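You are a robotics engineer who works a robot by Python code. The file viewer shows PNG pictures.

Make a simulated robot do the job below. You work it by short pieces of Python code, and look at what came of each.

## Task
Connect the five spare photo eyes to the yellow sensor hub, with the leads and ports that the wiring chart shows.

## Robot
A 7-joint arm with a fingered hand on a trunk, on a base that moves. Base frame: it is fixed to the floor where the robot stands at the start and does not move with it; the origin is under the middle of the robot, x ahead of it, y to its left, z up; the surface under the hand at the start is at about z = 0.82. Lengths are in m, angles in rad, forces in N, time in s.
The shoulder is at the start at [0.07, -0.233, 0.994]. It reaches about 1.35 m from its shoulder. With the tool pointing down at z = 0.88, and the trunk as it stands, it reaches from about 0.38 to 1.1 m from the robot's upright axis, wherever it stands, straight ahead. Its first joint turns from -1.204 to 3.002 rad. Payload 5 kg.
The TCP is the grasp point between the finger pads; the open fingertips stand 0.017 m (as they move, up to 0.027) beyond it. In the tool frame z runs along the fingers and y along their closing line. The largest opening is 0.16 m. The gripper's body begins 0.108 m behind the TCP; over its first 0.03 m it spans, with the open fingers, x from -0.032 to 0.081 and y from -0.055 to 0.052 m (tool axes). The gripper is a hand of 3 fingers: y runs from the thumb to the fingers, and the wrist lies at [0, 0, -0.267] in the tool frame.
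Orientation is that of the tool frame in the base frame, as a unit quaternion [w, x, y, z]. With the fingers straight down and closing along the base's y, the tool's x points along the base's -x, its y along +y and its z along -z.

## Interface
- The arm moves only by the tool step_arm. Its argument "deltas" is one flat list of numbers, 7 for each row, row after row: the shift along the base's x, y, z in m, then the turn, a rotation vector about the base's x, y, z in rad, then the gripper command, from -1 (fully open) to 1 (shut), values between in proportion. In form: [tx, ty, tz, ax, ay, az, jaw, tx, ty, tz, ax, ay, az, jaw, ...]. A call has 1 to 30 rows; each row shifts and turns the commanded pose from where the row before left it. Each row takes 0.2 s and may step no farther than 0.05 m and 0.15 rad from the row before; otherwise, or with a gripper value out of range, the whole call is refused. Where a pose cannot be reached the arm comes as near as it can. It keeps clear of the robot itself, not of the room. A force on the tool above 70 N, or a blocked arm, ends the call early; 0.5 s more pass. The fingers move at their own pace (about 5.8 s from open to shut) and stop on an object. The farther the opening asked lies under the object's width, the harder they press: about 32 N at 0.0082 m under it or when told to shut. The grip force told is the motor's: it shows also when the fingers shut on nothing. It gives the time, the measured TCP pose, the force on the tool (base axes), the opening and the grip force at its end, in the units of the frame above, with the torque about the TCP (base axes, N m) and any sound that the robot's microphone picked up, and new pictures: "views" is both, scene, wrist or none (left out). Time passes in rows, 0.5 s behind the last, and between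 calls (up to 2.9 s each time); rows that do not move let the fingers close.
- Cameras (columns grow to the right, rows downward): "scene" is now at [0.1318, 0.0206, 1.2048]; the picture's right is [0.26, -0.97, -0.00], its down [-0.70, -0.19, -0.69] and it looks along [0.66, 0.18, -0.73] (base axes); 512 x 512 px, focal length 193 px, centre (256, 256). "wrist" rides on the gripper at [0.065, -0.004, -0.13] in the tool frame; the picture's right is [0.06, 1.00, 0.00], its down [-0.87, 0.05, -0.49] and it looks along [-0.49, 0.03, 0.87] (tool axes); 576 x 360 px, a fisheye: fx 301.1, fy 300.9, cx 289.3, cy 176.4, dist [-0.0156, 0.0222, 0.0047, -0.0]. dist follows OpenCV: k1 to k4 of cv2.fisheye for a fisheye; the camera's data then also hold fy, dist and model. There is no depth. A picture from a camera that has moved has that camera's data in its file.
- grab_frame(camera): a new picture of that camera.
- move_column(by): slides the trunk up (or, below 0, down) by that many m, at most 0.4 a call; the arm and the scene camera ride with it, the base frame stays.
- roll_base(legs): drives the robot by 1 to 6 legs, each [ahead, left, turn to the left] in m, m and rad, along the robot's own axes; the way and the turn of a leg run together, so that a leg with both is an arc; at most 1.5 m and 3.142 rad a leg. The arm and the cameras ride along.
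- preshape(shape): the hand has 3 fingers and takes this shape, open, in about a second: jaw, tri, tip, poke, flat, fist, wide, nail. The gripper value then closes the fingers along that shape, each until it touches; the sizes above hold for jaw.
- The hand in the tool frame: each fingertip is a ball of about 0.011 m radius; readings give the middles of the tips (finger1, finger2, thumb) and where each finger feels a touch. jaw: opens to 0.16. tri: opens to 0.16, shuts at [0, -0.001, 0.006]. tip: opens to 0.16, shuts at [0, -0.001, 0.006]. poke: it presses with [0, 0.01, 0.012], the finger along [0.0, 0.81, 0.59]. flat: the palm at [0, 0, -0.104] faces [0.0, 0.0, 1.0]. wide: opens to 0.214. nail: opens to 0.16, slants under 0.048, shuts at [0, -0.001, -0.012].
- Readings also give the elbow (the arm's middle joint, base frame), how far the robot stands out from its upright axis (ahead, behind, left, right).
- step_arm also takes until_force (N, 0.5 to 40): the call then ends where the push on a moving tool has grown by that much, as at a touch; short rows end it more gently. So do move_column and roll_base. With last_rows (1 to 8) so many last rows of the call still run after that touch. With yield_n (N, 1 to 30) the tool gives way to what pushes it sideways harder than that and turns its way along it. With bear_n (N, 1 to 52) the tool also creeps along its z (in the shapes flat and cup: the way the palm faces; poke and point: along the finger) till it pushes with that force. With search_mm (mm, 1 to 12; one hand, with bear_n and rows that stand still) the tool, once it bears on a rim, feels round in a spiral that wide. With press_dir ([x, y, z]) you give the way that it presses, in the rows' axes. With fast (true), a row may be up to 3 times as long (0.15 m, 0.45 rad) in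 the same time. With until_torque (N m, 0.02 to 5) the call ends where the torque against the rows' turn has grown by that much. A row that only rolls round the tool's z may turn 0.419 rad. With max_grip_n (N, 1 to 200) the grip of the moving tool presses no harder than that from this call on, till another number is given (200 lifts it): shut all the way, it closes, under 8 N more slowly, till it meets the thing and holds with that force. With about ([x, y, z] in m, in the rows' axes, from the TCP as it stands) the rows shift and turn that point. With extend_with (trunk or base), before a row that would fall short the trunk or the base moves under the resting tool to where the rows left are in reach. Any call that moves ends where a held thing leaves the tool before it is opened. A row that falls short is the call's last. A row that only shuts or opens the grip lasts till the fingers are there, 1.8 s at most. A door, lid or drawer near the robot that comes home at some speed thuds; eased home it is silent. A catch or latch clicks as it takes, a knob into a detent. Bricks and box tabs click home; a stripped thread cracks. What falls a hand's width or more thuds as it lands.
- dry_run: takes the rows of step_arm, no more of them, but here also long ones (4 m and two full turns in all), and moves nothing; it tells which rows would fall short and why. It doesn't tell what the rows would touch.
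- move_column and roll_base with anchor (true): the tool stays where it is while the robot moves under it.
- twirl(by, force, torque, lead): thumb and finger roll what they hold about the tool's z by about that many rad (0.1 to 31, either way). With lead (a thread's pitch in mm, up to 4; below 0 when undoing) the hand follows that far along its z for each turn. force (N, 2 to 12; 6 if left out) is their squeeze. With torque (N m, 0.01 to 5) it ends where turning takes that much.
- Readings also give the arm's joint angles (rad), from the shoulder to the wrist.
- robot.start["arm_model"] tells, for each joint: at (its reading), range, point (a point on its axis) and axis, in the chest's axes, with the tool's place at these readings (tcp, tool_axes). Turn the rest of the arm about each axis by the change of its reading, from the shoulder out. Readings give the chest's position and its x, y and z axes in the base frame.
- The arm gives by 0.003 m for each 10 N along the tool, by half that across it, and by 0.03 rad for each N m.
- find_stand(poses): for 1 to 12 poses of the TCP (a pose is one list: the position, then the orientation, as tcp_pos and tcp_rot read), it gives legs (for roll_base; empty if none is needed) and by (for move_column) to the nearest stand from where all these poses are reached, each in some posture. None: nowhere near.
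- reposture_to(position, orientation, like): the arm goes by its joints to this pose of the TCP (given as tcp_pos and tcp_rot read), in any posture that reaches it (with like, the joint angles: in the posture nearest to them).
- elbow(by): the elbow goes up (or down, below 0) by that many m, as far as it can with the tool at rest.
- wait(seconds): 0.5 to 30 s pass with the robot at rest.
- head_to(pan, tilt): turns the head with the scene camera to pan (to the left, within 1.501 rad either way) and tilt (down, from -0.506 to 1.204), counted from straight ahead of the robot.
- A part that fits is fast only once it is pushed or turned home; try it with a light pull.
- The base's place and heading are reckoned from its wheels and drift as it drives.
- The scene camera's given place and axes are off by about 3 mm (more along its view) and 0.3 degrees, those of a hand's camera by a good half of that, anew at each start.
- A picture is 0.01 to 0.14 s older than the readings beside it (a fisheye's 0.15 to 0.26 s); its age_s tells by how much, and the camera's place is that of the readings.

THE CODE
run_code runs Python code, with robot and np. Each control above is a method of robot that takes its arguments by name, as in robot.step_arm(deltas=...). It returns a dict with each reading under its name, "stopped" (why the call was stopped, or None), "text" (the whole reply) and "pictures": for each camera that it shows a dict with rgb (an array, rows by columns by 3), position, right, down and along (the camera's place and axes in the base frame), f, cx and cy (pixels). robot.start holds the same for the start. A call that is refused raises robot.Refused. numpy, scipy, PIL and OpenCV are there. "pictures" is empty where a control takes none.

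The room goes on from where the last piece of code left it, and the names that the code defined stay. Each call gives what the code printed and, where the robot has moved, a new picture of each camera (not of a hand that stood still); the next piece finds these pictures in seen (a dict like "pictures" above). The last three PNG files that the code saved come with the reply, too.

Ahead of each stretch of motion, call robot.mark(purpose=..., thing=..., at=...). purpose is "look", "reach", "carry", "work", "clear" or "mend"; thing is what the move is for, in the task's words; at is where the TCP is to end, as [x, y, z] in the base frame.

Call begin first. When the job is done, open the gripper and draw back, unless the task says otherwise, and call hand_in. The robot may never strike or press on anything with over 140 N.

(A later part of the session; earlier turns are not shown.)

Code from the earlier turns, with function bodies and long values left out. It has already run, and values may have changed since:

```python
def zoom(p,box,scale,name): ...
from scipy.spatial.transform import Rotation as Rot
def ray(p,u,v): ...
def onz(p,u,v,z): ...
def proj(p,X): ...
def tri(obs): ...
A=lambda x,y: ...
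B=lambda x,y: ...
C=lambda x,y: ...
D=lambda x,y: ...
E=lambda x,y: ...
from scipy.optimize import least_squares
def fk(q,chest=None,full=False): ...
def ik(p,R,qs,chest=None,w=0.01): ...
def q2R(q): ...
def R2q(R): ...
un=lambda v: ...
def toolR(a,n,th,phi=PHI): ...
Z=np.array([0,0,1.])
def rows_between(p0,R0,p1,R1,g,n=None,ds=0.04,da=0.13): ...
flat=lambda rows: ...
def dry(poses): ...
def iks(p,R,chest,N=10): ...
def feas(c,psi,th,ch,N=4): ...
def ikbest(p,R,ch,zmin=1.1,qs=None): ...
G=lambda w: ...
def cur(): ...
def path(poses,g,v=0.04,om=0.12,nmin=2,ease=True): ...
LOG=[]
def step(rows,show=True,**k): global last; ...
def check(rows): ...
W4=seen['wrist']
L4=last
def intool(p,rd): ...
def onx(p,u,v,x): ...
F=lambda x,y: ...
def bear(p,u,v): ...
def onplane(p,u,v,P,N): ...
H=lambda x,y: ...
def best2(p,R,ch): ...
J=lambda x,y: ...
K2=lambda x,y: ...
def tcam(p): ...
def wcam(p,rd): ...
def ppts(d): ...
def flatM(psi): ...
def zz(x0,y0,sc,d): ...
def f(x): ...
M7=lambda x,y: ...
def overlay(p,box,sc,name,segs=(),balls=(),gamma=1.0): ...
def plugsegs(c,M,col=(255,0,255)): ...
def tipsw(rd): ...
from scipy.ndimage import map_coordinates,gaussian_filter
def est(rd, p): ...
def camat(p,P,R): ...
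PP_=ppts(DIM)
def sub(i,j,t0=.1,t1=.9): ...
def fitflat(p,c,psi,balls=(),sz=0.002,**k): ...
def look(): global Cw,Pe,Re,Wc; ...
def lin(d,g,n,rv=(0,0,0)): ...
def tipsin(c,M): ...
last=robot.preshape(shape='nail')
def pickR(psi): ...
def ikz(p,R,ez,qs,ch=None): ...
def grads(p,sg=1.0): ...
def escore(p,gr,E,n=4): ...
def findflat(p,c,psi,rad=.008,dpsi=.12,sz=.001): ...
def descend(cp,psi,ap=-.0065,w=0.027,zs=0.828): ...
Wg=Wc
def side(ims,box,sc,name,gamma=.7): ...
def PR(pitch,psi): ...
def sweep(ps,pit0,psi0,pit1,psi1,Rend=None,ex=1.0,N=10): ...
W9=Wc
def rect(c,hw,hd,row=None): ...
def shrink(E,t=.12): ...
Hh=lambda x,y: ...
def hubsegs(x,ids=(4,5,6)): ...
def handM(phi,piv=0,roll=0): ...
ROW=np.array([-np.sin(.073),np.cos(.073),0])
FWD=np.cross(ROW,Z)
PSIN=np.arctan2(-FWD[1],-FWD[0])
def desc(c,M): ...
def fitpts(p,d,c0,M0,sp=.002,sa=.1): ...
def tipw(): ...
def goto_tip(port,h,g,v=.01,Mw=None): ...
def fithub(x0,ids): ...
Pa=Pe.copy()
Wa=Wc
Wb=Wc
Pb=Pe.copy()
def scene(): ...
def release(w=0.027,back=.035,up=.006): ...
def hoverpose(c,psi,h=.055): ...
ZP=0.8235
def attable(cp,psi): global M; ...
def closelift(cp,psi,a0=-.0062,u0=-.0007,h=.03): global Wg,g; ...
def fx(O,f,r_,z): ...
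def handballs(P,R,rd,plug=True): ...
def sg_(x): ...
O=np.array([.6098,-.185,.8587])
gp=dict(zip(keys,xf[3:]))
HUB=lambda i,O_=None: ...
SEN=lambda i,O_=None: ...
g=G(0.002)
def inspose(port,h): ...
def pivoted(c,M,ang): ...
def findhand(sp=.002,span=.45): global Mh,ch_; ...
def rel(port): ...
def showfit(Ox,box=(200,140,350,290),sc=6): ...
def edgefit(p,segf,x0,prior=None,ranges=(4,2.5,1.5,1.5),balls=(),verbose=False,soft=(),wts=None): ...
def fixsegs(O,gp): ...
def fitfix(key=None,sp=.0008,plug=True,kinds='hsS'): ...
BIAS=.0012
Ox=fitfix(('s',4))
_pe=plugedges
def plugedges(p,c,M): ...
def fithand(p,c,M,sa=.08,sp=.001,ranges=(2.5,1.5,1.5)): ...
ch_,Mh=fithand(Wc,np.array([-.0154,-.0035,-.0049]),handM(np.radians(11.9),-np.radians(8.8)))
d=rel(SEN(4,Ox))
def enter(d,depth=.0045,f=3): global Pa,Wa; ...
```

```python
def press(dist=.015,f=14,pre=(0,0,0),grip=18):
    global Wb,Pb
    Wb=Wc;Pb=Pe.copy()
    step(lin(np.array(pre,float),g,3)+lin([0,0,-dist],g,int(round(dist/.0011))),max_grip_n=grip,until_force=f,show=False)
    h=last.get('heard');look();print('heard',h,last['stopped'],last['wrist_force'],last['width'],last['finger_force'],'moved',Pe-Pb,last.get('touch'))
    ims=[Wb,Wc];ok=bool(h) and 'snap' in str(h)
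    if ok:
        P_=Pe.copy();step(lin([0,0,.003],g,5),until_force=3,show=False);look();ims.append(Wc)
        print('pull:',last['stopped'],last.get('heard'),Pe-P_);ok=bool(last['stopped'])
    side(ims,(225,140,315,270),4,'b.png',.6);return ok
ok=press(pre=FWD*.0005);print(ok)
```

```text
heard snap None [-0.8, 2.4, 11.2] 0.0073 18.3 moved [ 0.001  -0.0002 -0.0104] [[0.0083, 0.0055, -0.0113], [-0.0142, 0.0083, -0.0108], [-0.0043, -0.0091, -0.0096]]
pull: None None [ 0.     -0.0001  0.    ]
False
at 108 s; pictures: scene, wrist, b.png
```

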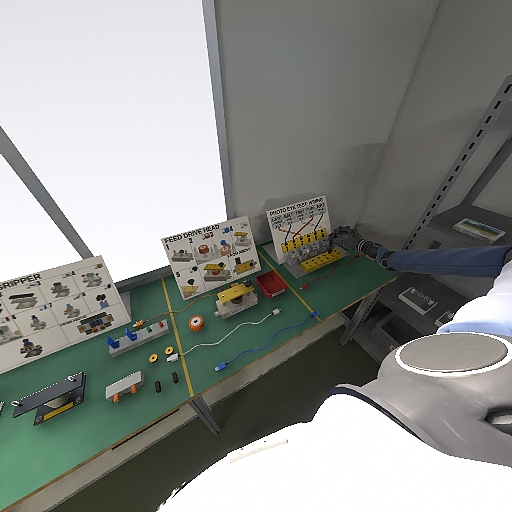

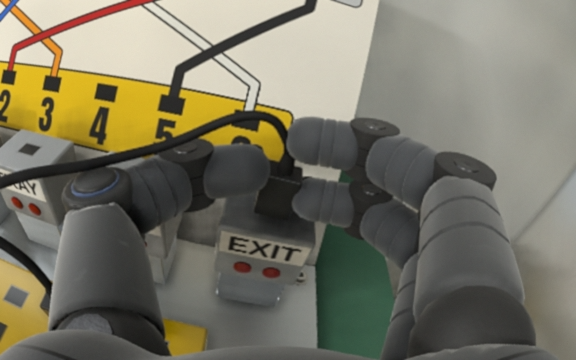

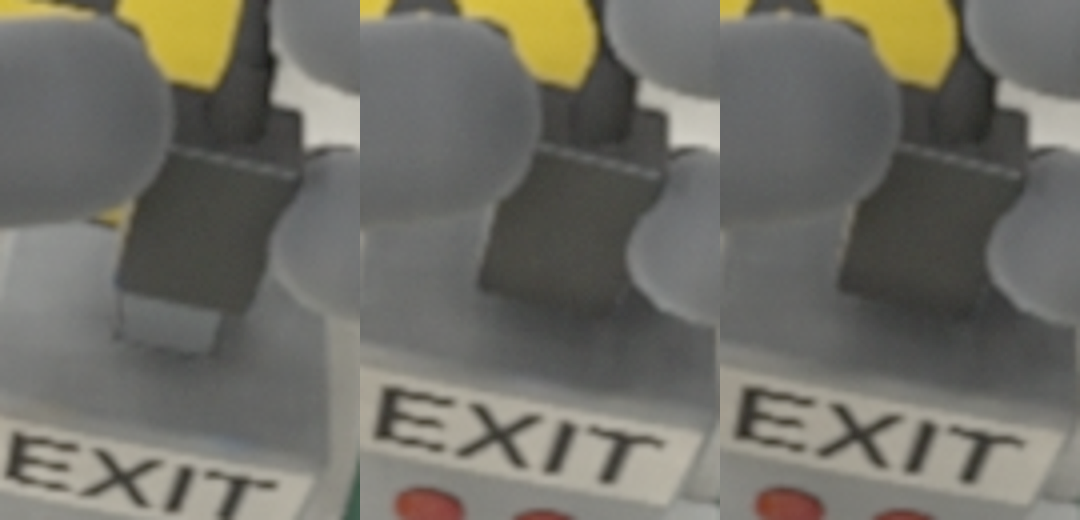

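```python
P_=Pe.copy();step(lin([0,0,.003],g,5),until_force=3,show=False);look();print('pull:',last['stopped'],last.get('heard'),Pe-P_)
if last['stopped']:
    robot.mark(purpose='clear',thing='black plug in the EXIT photo eye',at=list(Pe-FWD*.08))
    release(back=.08,up=0);look()
    zoom(scene(),(280,190,420,310),6,'b.png')
```

```text
pull: None None [0.0004 0.0001 0.0006]
at 109 s; pictures: scene, wrist
```

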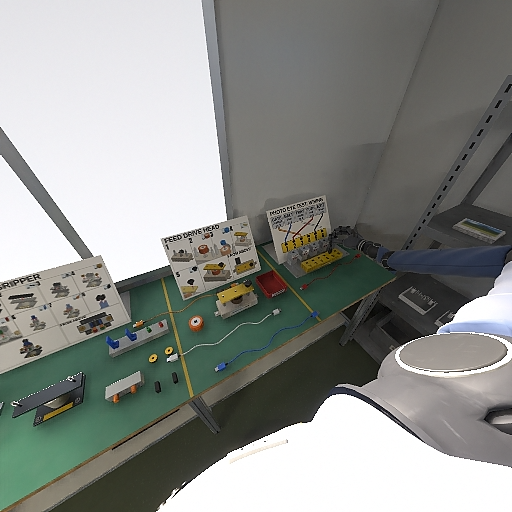

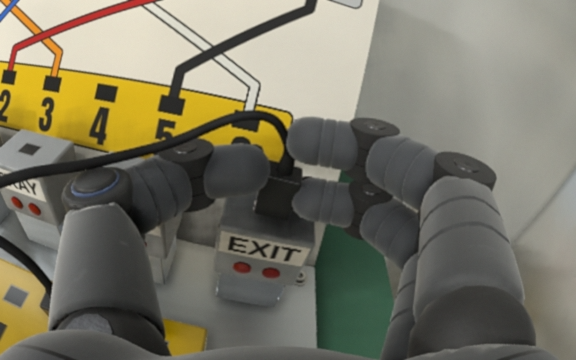

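```python
for r_ in LOG[-3:]:print(r_['tcp_pos'],r_['wrist_force'],r_['width'])
side([Wb,Wc],(225,140,315,270),4,'b.png',.6)
```

```text
[0.6945, -0.267, 0.9272] [-0.8, 2.4, 11.2] 0.0073
[0.6945, -0.267, 0.9272] [-1.2, 1.1, 5.9] 0.0073
[0.6944, -0.2671, 0.9277] [-1.8, 2.6, -0.2] 0.007
at 109 s; pictures: b.png
```

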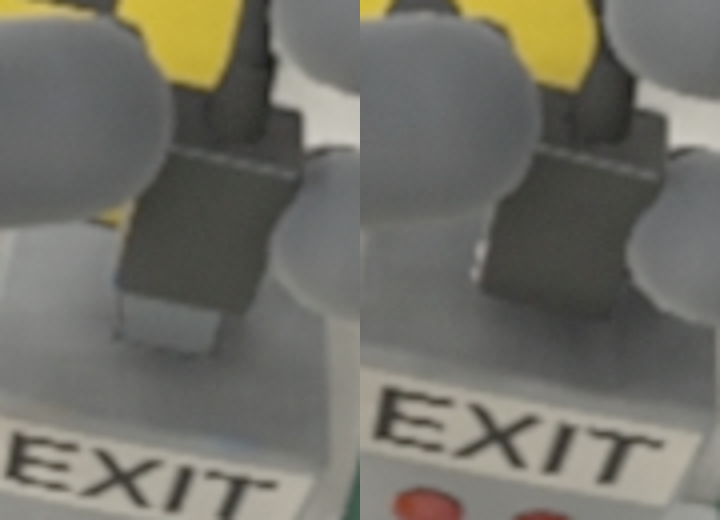

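```python
P_=Pe.copy();step(lin([0,0,.004],g,5),until_force=3,show=False);look();print('pull:',last['stopped'],last.get('heard'),Pe-P_,last['wrist_force'])
if last['stopped']:
    robot.mark(purpose='clear',thing='black plug in the EXIT photo eye',at=list(Pe-FWD*.08))
    release(back=.08,up=0);look()
    zoom(scene(),(280,190,420,310),6,'b.png');zoom(Wc,(0,0,576,360),2,'a.png')
def press(dist=.022,f=13,pre=(0,0,0),grip=18):
    global Wb,Pb
    Wb=Wc;Pb=Pe.copy()
    step(lin(np.array(pre,float),g,3)+lin([0,0,-dist],g,int(round(dist/.0013))),max_grip_n=grip,until_force=f,show=False)
    h=last.get('heard');look();print('heard',h,last['stopped'],last['wrist_force'],last['width'],last['finger_force'],'moved',Pe-Pb,last.get('touch'))
    ims=[Wb,Wc];ok=bool(h) and 'snap' in str(h)
    if ok:
        P_=Pe.copy();up=.005+max(0,last['wrist_force'][2])*.0005
        step(lin([0,0,up],g,int(up/.0008)),until_force=3,show=False);look();ims.append(Wc)
        print('pull:',last['stopped'],last.get('heard'),Pe-P_,last['wrist_force']);ok=bool(last['stopped'])
    side(ims,(225,140,315,270),4,'b.png',.6);return ok
```

```text
pull: stopped in row 3: the force on the tool changed by as much as was asked; the commanded pose now lies on the row's line, as far along as the tool got None [-0.     -0.0001 -0.0004] [0.5, 0.7, -2.6]
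None 0.0272
at 113 s; pictures: scene, wrist, b.png, a.png
```

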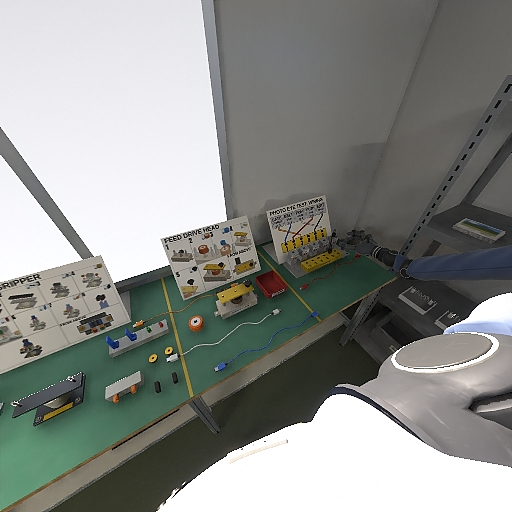

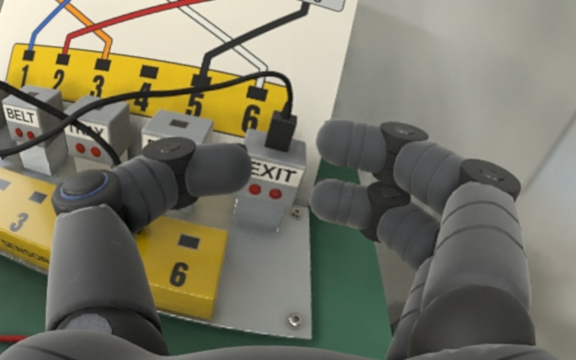

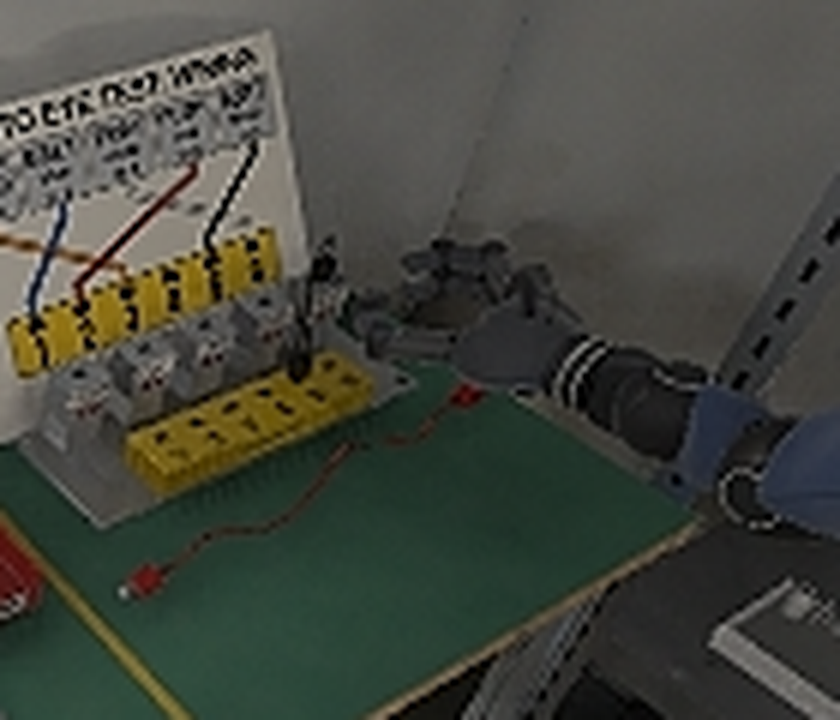

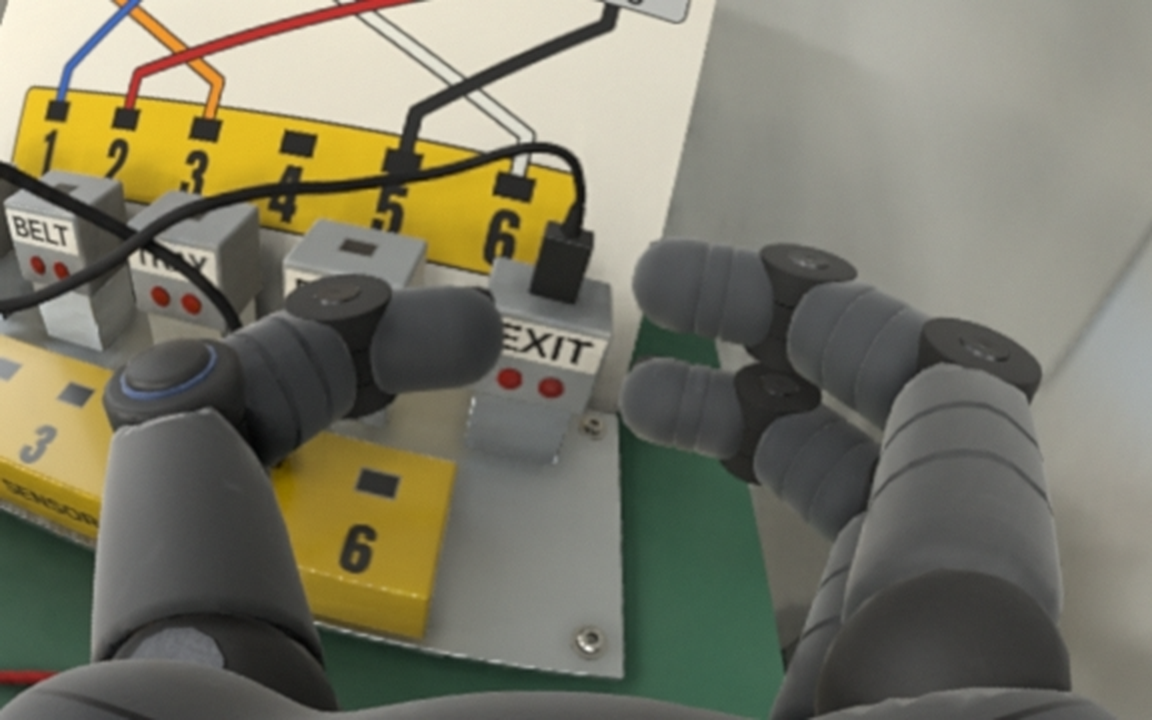

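```python
Wk=Cw
c=np.array([.424,.277,.827]);psi=-1.47
tgt,R=hoverpose(c,psi)
robot.mark(purpose='reach',thing='right plug of the white lead',at=[tgt[0],tgt[1],.82])
rows=path(sweep([[.48,-.24,.97],[.40,-.07,.98],[.40,.13,.94],tgt],np.pi/2-.15,PSIN,0,psi),G(.027),v=0.035,om=0.134);print(len(rows))
if check(rows):
    step(rows,show=False);look();print(last['stopped'],Pe,last['joint angles'])
    cp,psi=findflat(Cw,[c[0],c[1],ZP],psi,rad=.01,dpsi=.12);print(cp,psi)
    overlay(Cw,(220,80,340,200),5,'b.png',plugsegs(cp,flatM(psi)),gamma=.9)
```

```text
22
None [0.4192 0.2884 0.8759] [-0.995, 2.419, 0.435, 2.295, -0.756, -0.105, 2.463]
n 26 rms 0.36
[0.4168 0.2722 0.8242] -1.5305502881834
at 119 s; pictures: scene, wrist, b.png
```

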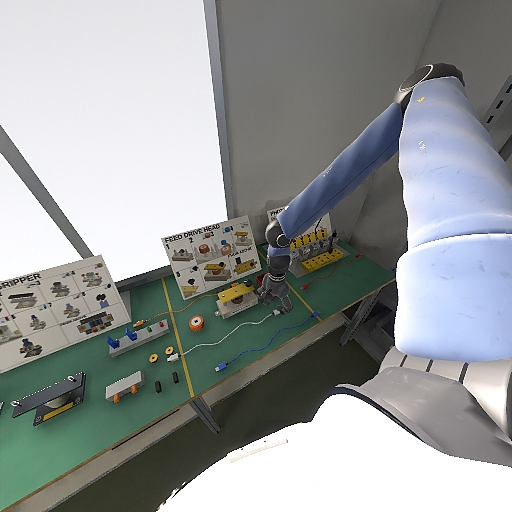

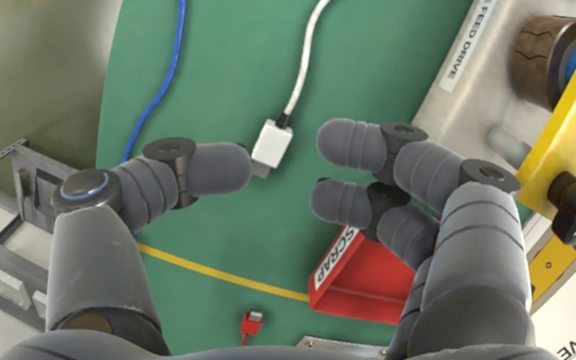

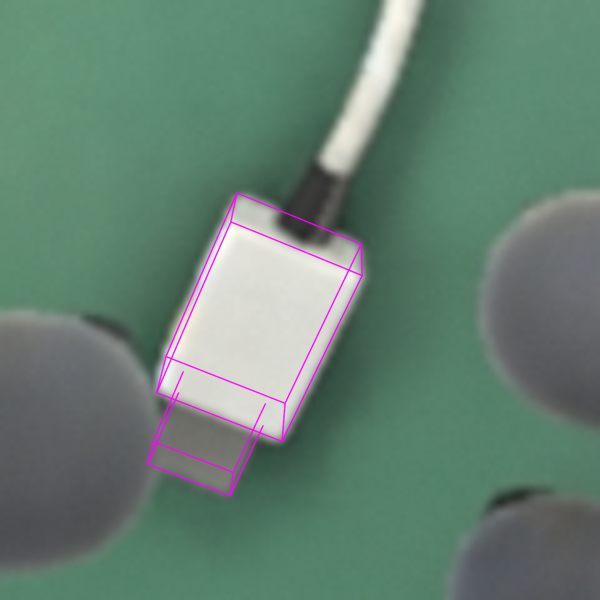

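```python
print('S0 bottom',onz(*B(845,362),.82),onz(*B(1022,385),.82))
for z in(.85,.855,.86):print(z,onz(*B(835,318),z),onz(*B(1030,335),z),'W4',onz(camat(W4,*est(L4,W4)),317,64,z),onz(camat(W4,*est(L4,W4)),304,118,z),'now',onz(Cw,312,308,z),onz(Cw,360,232,z))
print(onz(Cw,309,280,.82),onz(Cw,340,227,.82),'drive base',onz(Cw,430,90,.82))
zoom(Wc,(280,190,440,340),6,'a.png')
```

```text
S0 bottom [0.501  0.2637 0.82  ] [0.5091 0.1575 0.82  ]
0.85 [0.5048 0.2657 0.85  ] [0.5191 0.1545 0.85  ] W4 [0.4947 0.2755 0.85  ] [0.5032 0.1677 0.85  ] now [0.5089 0.1578 0.85  ] [0.4958 0.2498 0.85  ]
0.855 [0.4995 0.2623 0.855 ] [0.5137 0.1526 0.855 ] W4 [0.4941 0.2668 0.855 ] [0.5024 0.1617 0.855 ] now [0.5052 0.1638 0.855 ] [0.4925 0.2529 0.855 ]
0.86 [0.4942 0.2588 0.86  ] [0.5082 0.1507 0.86  ] W4 [0.4935 0.258  0.86  ] [0.5016 0.1557 0.86  ] now [0.5015 0.1699 0.86  ] [0.4892 0.256  0.86  ]
[0.5059 0.1608 0.82  ] [0.4973 0.2286 0.82  ] drive base [0.4952 0.3547 0.82  ]
at 119 s; pictures: a.png
```

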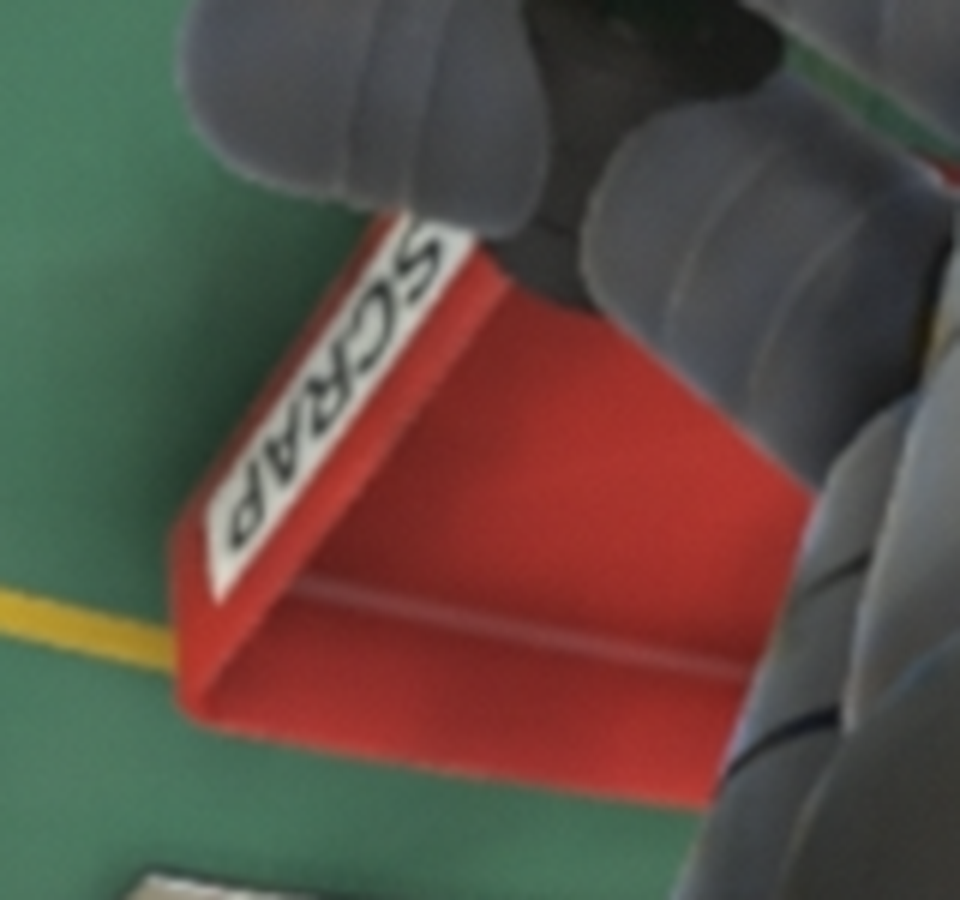

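```python
descend(cp,psi,ap=-.0068,zs=.826)
cp,psi=attable(cp,psi)
t=tipsin(cp,flatM(psi))[1:].mean(0)
if last['stopped'] and Pe[2]<.8215 and abs(t[0]+.006)<.004 and abs(t[1])<.004:
    closelift(cp,psi)
    ch_,Mh=np.array([-.015,-.0035,-.006]),handM(np.radians(13),-.05);findhand(sp=.001,span=.2)
```

```text
t: 123.2
tcp_pos: [0.4152, 0.2853, 0.8186]
tcp_rot: [-0.001, 0.577, 0.817, 0.0]
wrist_force: [-0.1, 1.5, 1.2]
moment: [0.02, 0.0, -0.01]
width: 0.0273
finger_force: 0.0
fingertips: [[0.0151, 0.0243, -0.0125], [-0.0149, 0.0244, -0.0124], [-0.0006, -0.0256, -0.0133]]
touch: [-, [-0.0173, 0.0195, -0.0016], [-0.0001, -0.0252, -0.0003]]
joint angles: [-1.112, 2.426, 0.429, 2.248, -0.707, -0.178, 2.487]
elbow: [0.3602, 0.0165, 1.5094]
joints allow a turn about the tool's z of: [0.524, -5.411]
chest position: [-0.115, 0.5986, 1.3451]
stopped in row 9: the force on the tool changed by as much as was asked; the commanded pose now lies on the row's line, as far along as the tool got
n 36 rms 0.29
[0.4155 0.2856 0.8186] [0.4179 0.2729 0.8263] -1.540839108539287
[[-0.0346 -0.0165  0.0048]
 [-0.0061 -0.0258  0.0046]
 [-0.0044  0.0262  0.0056]]
shift [ 0.0009  0.001  -0.    ]
0.0119 5.6
None 0.0116 6.6 [None, [-0.0131, 0.0078, -0.0123], [-0.0026, -0.0075, -0.0127]]
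n 26 rms 0.49
c [-0.015  -0.0033 -0.0073] tip [-0.0392 -0.0088 -0.0071] yaw 12.8 pivot 0.5 roll -0.2
  tips in plug [-0.0331 -0.011   0.0042 -0.0046 -0.0187  0.0049 -0.0115  0.0169  0.006 ] touch [array([-0.0043, -0.0104,  0.005 ]), array([-0.0112,  0.0068,  0.0053])]
at 127 s; pictures: scene, wrist, a.png
```

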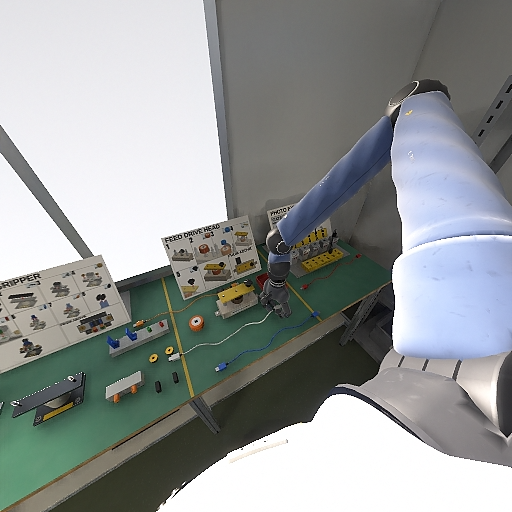

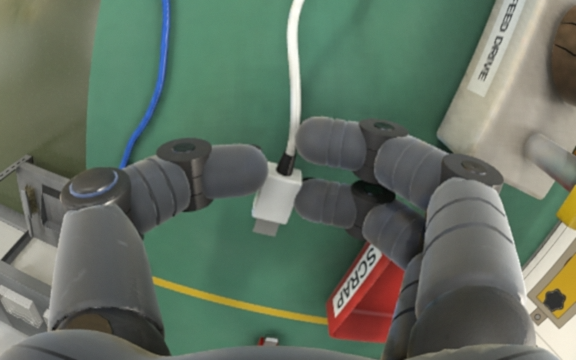

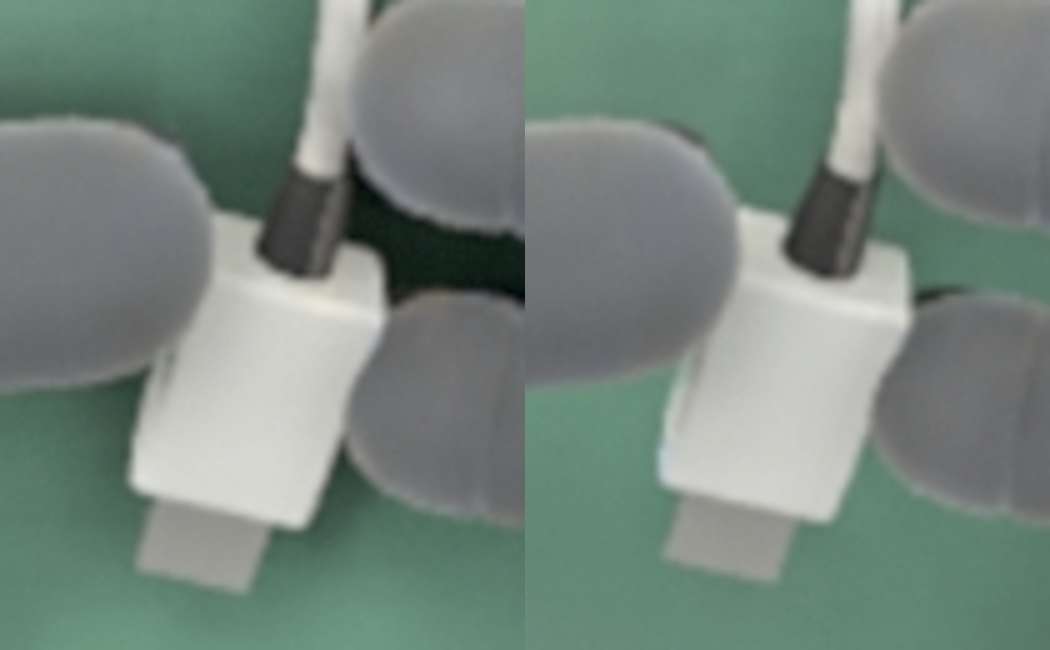

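```python
g=G(0.002)
tgt,R=inspose(SEN(2),.045)
robot.mark(purpose='carry',thing='white lead, by way of the TRAY photo eye',at=list(inspose(SEN(2),-.006)[0]))
poses=[([.39,.12,.89],PR(.1,-1.6)),([.41,-.10,.93],PR(.4,-1.9)),([.50,-.15,1.01],PR(.9,-2.4)),([.62,-.12,1.03],PR(1.4,-2.9)),(tgt,R)]
rows=path(poses,g,v=0.025,om=0.12);print(len(rows))
if check(rows):
    step(rows);look();print(Pe)
    findhand(sp=.001);Ox=fitfix(('s',2));d=rel(SEN(2,Ox));showfit(Ox,(150,120,380,330),4)
    zoom(scene(),(260,190,420,330),6,'b.png')
```

```text
33
t: 134.8
tcp_pos: [0.6787, -0.1171, 0.9871]
tcp_rot: [0.053, 0.704, 0.103, 0.7]
wrist_force: [-0.4, -0.6, 0.2]
moment: [0.04, 0.01, -0.03]
width: 0.0115
finger_force: 5.9
fingertips: [[0.0149, 0.0147, -0.0118], [-0.0146, 0.0159, -0.0122], [-0.0001, -0.0173, -0.0135]]
touch: [-, [-0.0136, 0.0084, -0.0121], [-0.0019, -0.0077, -0.0142]]
joint angles: [0.464, 1.496, -1.203, 1.686, 0.724, -0.059, 2.77]
elbow: [0.0077, -0.1862, 1.281]
joints allow a turn about the tool's z of: [0.175, -5.76]
chest position: [-0.1177, 0.5941, 1.3439]
[ 0.6796 -0.1176  0.987 ]
n 25 rms 0.55
c [-0.0152 -0.0032 -0.0058] tip [-0.0395 -0.0086 -0.0051] yaw 12.6 pivot 1.6 roll 0.4
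  tips in plug [-0.0335 -0.0109  0.005  -0.005  -0.0185  0.0062 -0.0119  0.017   0.0075] touch [array([-0.0043, -0.011 ,  0.0061]), array([-0.0123,  0.0073,  0.0081])]
n 73 rms 0.33
O [ 0.6099 -0.1858  0.859 ]
tip-port fwd,row,up [ 0.0008 -0.0003  0.0445] tilt fwd,row [ 0.8 -0.1]
at 135 s; pictures: scene, wrist, a.png, b.png
```

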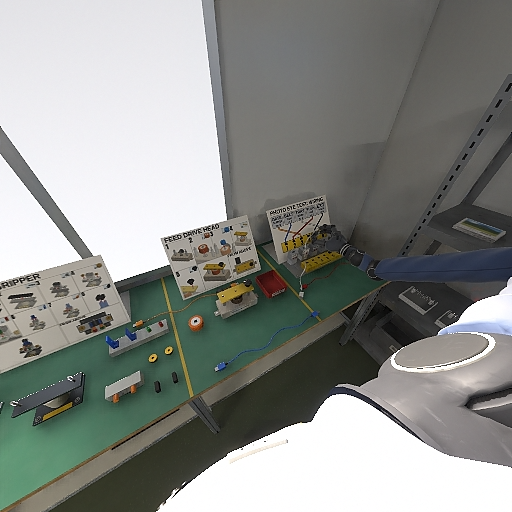

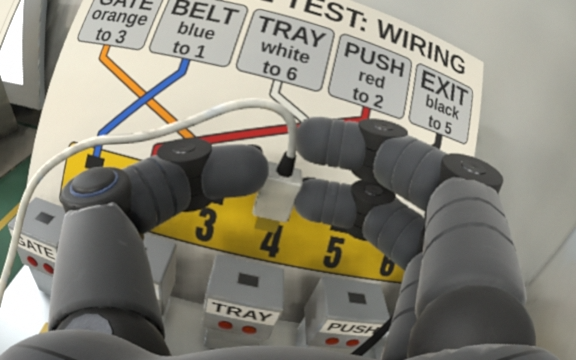

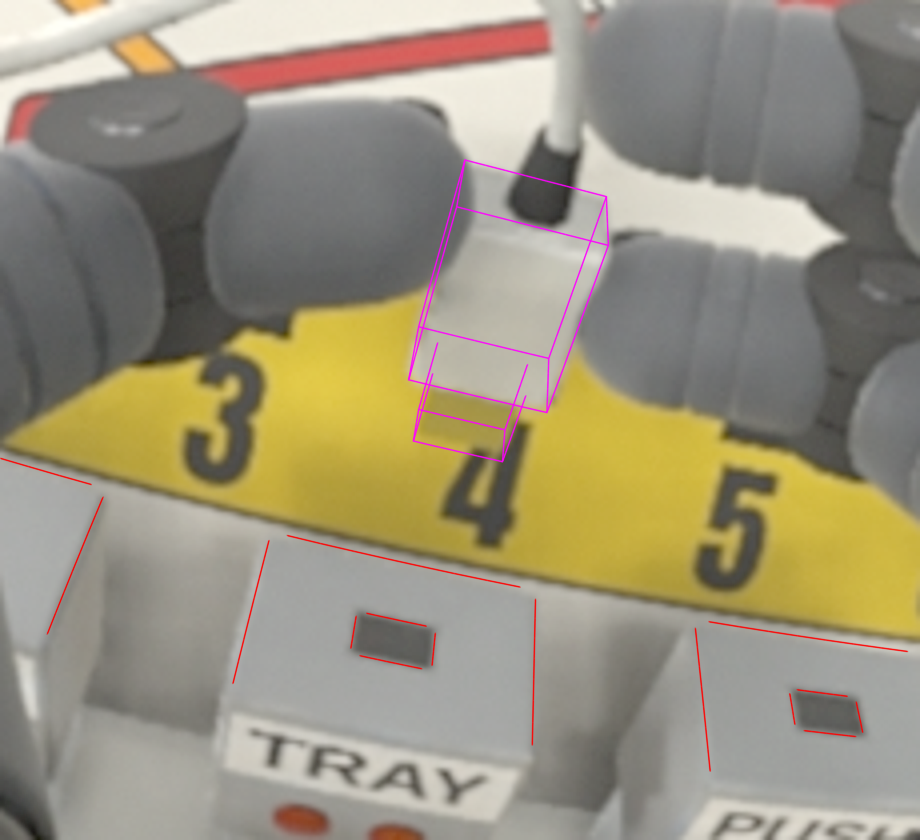

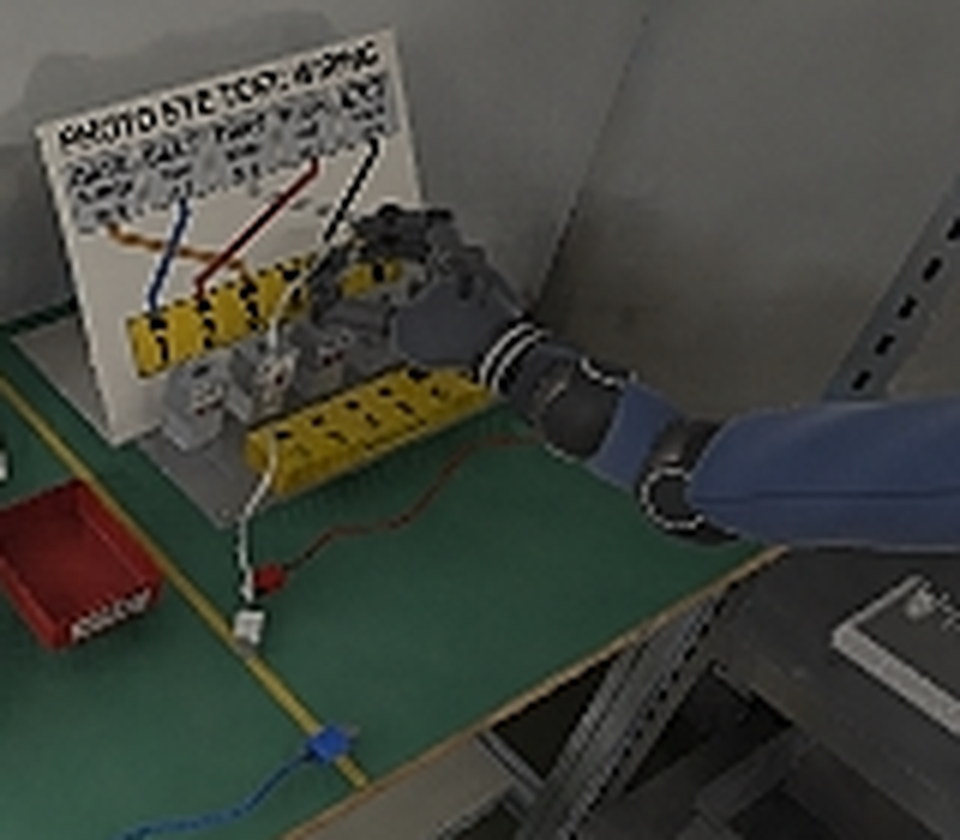

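```python
findhand(sp=.0002,span=.12)
BIAS=.0015
goto_tip(SEN(2,Ox)+FWD*BIAS,.004,g)
ch_,Mh=fithand(Wc,ch_,Mh,sp=.0002,sa=.04);desc(ch_,Mh);Ox=fitfix(('s',2));d=rel(SEN(2,Ox));showfit(Ox,(215,140,335,260));print(last['joint angles'])
```

```text
n 24 rms 0.5
c [-0.0145 -0.0033 -0.0068] tip [-0.0388 -0.0087 -0.0063] yaw 12.6 pivot 1.2 roll -0.1
  tips in plug [-0.0328 -0.0111  0.0043 -0.0043 -0.0188  0.0053 -0.0112  0.0168  0.0064] touch [array([-0.0036, -0.0112,  0.0052]), array([-0.0115,  0.0071,  0.0071])]
None [0.0, 0.5, 0.0]
n 24 rms 0.54
c [-0.0147 -0.003  -0.0066] tip [-0.0388 -0.0089 -0.0053] yaw 13.7 pivot 3.0 roll -0.6
  tips in plug [-0.0332 -0.0101  0.0036 -0.0049 -0.0183  0.0055 -0.0111  0.0174  0.0061] touch [array([-0.0042, -0.0104,  0.0052]), array([-0.0115,  0.0081,  0.0066])]
n 48 rms 0.39
O [ 0.6105 -0.1839  0.8596]
tip-port fwd,row,up [ 0.0026 -0.0004  0.0038] tilt fwd,row [1.6 1.4]
[0.442, 1.443, -1.206, 1.63, 0.742, -0.038, 2.765]
at 137 s; pictures: scene, wrist, a.png
```

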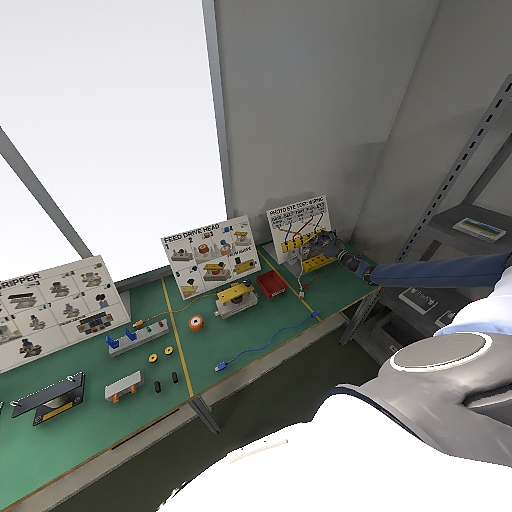

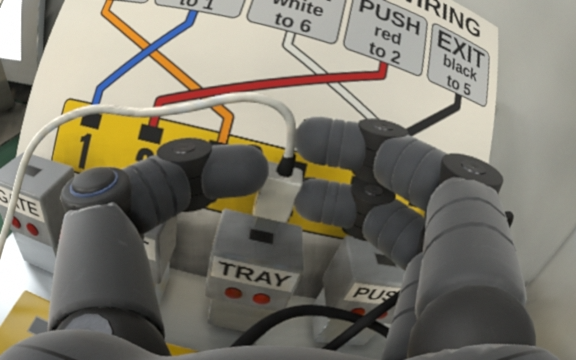

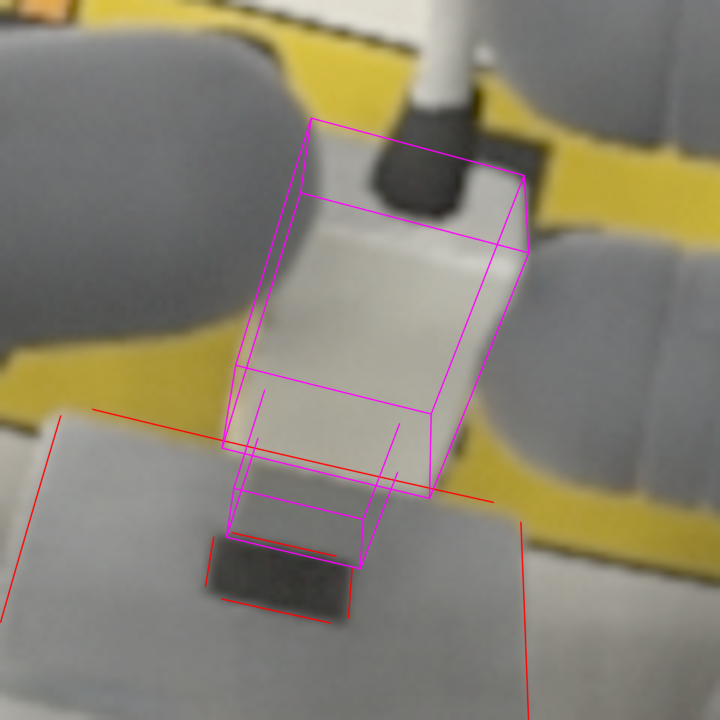

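```python
def plugedges(p,c,M):
    o=M.T@(p['position']-c)
    E=[sub('Flt','Frt'),sub('Blt','Brt',.06,.9),sub('Tlt','Trt'),sub('Blb','Brb',.05,.25),sub('Blb','Brb',.78,.95)]
    for sg,k in((-1,'l'),(1,'r')):
        b='b' if o[1]*sg>.012 else 't'
        E+=[sub('F'+k+b,'B'+k+b,.04,.9),sub('T'+k+'t','R'+k+'t',.05,.6)]
    return np.array(E+[sub('Blt','Blb',.2,.9),sub('Brt','Brb',.2,.9)])
def sgd(x):
    global PP_
    PP_=ppts([x[3],.0179,x[4],x[5],.0121,.007]);M=handM(x[2]);c=np.array([x[0],x[1],-.008])
    return c+plugedges(tcam(Wg),c,M)[:-1]@M.T
x=edgefit(tcam(Wg),sgd,[-.0145,-.0033,.22,.0255,.0125,.0115],balls=[(np.array(t),.0115) for t in last['fingertips']],verbose=True,ranges=(2.5,1.5,1.5),soft=(1,));print(x)
DIM=[.0251,.0179,.0125,.0116,.0121,.007];PP_=ppts(DIM)
def fithand(p,c,M,sa=.08,sp=.0004,ranges=(2.5,1.5,1.5),n0=.0045):
    T_=tcam(p);E=plugedges(T_,c,M)[:-1];Mx=lambda x:M@Rot.from_rotvec(x[3:]).as_matrix()
    pv=np.array([-.0075,-.001,-.0126]);w=[1]*len(E);w[-1]=2;w[1]=.6
    x=edgefit(T_,lambda x:x[:3]+E@Mx(x).T,np.r_[c,0,0,0],prior=lambda x:np.r_[(x[:3]-c)/.01,x[3:]/sa,((pv-x[:3])@Mx(x)[:,2]-n0)/sp,Mx(x)[2,1]/.04],balls=[(np.array(t),.0115) for t in last['fingertips']],verbose=True,ranges=ranges,soft=(1,),wts=w)
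    return x[:3],Mx(x)
cI,MI=np.array([-.0143,-.0033,-.007]),handM(np.radians(12.8),-np.radians(6))
for p in(Wg,W9,Wa,Wc):
    c_,M_=fithand(p,cI,MI,ranges=(3.5,2,1.5,1.5));desc(c_,M_)
ch_,Mh=c_,M_;d=rel(SEN(2,Ox));showfit(Ox,(215,140,335,260))
```

```text
n 29 rms 0.41
[-0.0153 -0.0033  0.234   0.0275  0.0095  0.0111]
n 29 rms 0.47
c [-0.0145 -0.0034 -0.0086] tip [-0.0387 -0.0093 -0.0099] yaw 13.7 pivot -3.1 roll -1.1
  tips in plug [-0.0327 -0.0106  0.0052 -0.0043 -0.0187  0.0042 -0.0105  0.017   0.0052] touch [array([-0.0037, -0.0109,  0.0037]), array([-0.0108,  0.0077,  0.0058])]
n 29 rms 0.32
c [-0.0142 -0.0036 -0.0072] tip [-0.0384 -0.0091 -0.0055] yaw 12.8 pivot 4.0 roll 1.9
  tips in plug [-0.0327 -0.0115  0.0019 -0.0043 -0.0193  0.0041 -0.0111  0.0163  0.006 ] touch [array([-0.0037, -0.0114,  0.0041]), array([-0.0113,  0.007 ,  0.0061])]
n 24 rms 0.35
c [-0.0137 -0.0036 -0.0068] tip [-0.0378 -0.0089 -0.0033] yaw 12.4 pivot 8.0 roll -0.3
  tips in plug [-0.0323 -0.0117  0.0006 -0.0041 -0.0192  0.005  -0.0112  0.0164  0.0051] touch [array([-0.0035, -0.0113,  0.0047]), array([-0.0114,  0.0071,  0.0055])]
n 27 rms 0.53
c [-0.0142 -0.003  -0.0075] tip [-0.0383 -0.0088 -0.006 ] yaw 13.6 pivot 3.6 roll 0.6
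  tips in plug [-0.0326 -0.0104  0.0021 -0.0043 -0.0185  0.0042 -0.0107  0.0172  0.0055] touch [array([-0.0036, -0.0106,  0.004 ]), array([-0.011 ,  0.0079,  0.0058])]
tip-port fwd,row,up [ 0.0019 -0.0004  0.0044] tilt fwd,row [2.2 1.3]
at 137 s; pictures: a.png
```

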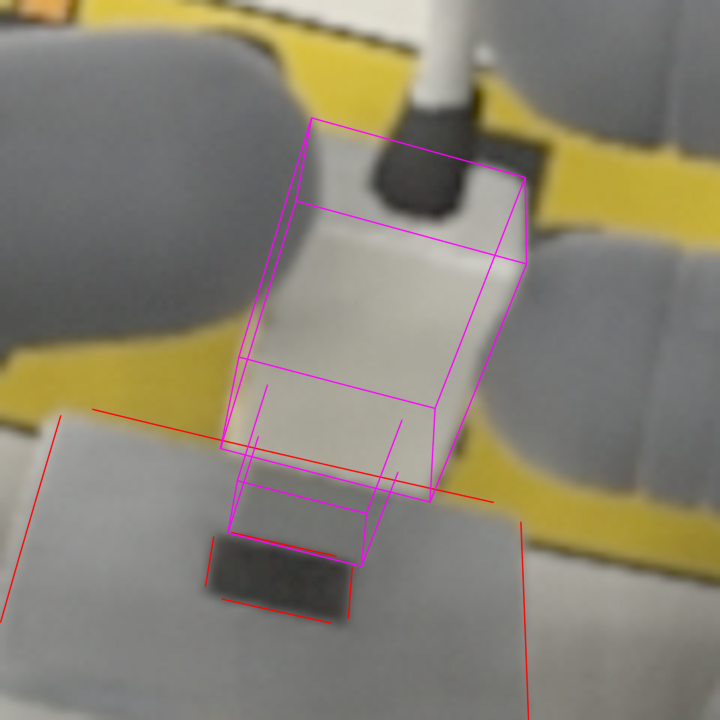

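```python
BIAS=0.
def enter(d,depth=.0045,f=3,rv=(0,0,0)):
    global Wa,Pa
    Wa=Wc;Pa=Pe.copy();dz=d[2]+depth-.001;rv=np.array(rv,float);arm=tipw()-Pe
    sh=FWD*(BIAS-d[0])-ROW*d[1]-Z*.001+arm-Rot.from_rotvec(rv).apply(arm)
    step(lin(sh,g,3 if rv.any() else 2,rv)+lin([0,0,-dz],g,int(dz/.001)+1),until_force=f,show=False)
    look();print(last['stopped'],last['wrist_force'],last['width'],'moved',Pe-Pa,Pe)
    side([Wa,Wc],(215,140,320,270),5,'b.png',.6)
print(Pe)
enter(np.array([.002,-.0004,.005]),depth=.005,rv=ROW*.06)
```

```text
[ 0.6826 -0.1163  0.9463]
stopped in row 13: the force on the tool changed by as much as was asked; the commanded pose now lies on the row's line, as far along as the tool got [-0.9, -0.2, 1.2] 0.0115 moved [-0.0001  0.0001 -0.0086] [ 0.6825 -0.1162  0.9377]
at 140 s; pictures: scene, wrist, b.png
```

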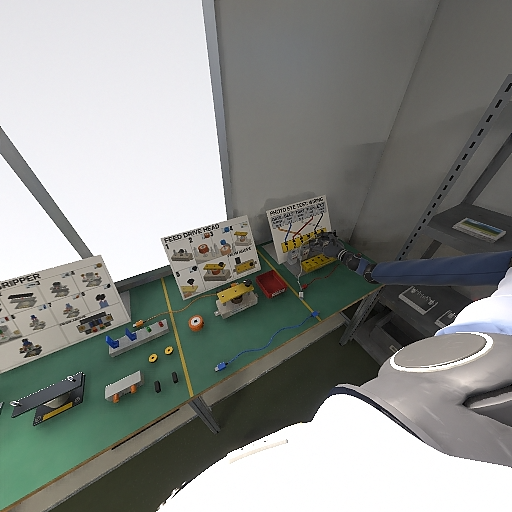

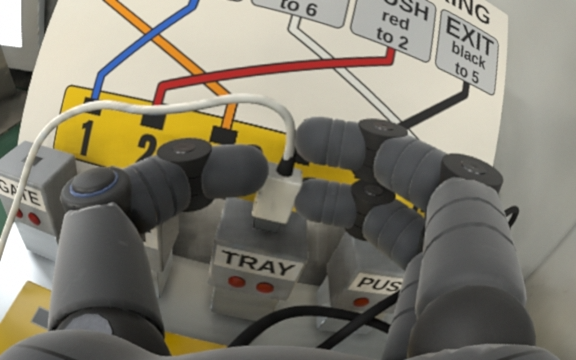

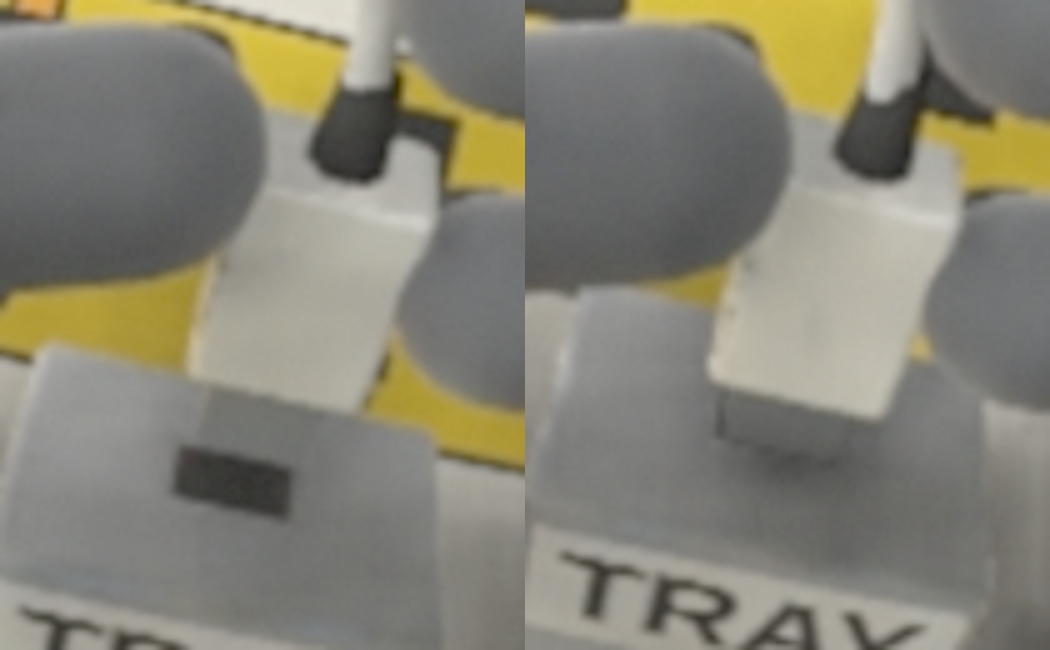

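```python
Pb=Pe.copy();Wb=Wc
step(lin([0,0,0],g,2)+lin([0,0,-.0055],g,5),max_grip_n=12,show=False);look();print(last.get('heard'),last['wrist_force'],Pe-Pb);Wm=Wc;Cm=Cw
z_=cur()[1][:,2];gw=G(.027)
step(lin([0,0,.002],gw,2)+lin(-FWD*.008+Z*.002,gw,2)+lin(-FWD*.022+Z*.008,gw,2)+lin(-FWD*.035+Z*.03-ROW*.012,gw,3),show=False);look();print(last['stopped'],Pe)
side([Wb,Wm],(215,140,320,270),4,'b.png',.6);zoom(Wc,(150,60,400,280),4,'a.png')
```

```text
None [-0.1, 1.2, 5.9] [ 0.0001 -0.0009 -0.0039]
None [ 0.6202 -0.1328  0.9736]
at 144 s; pictures: scene, wrist, b.png, a.png
```

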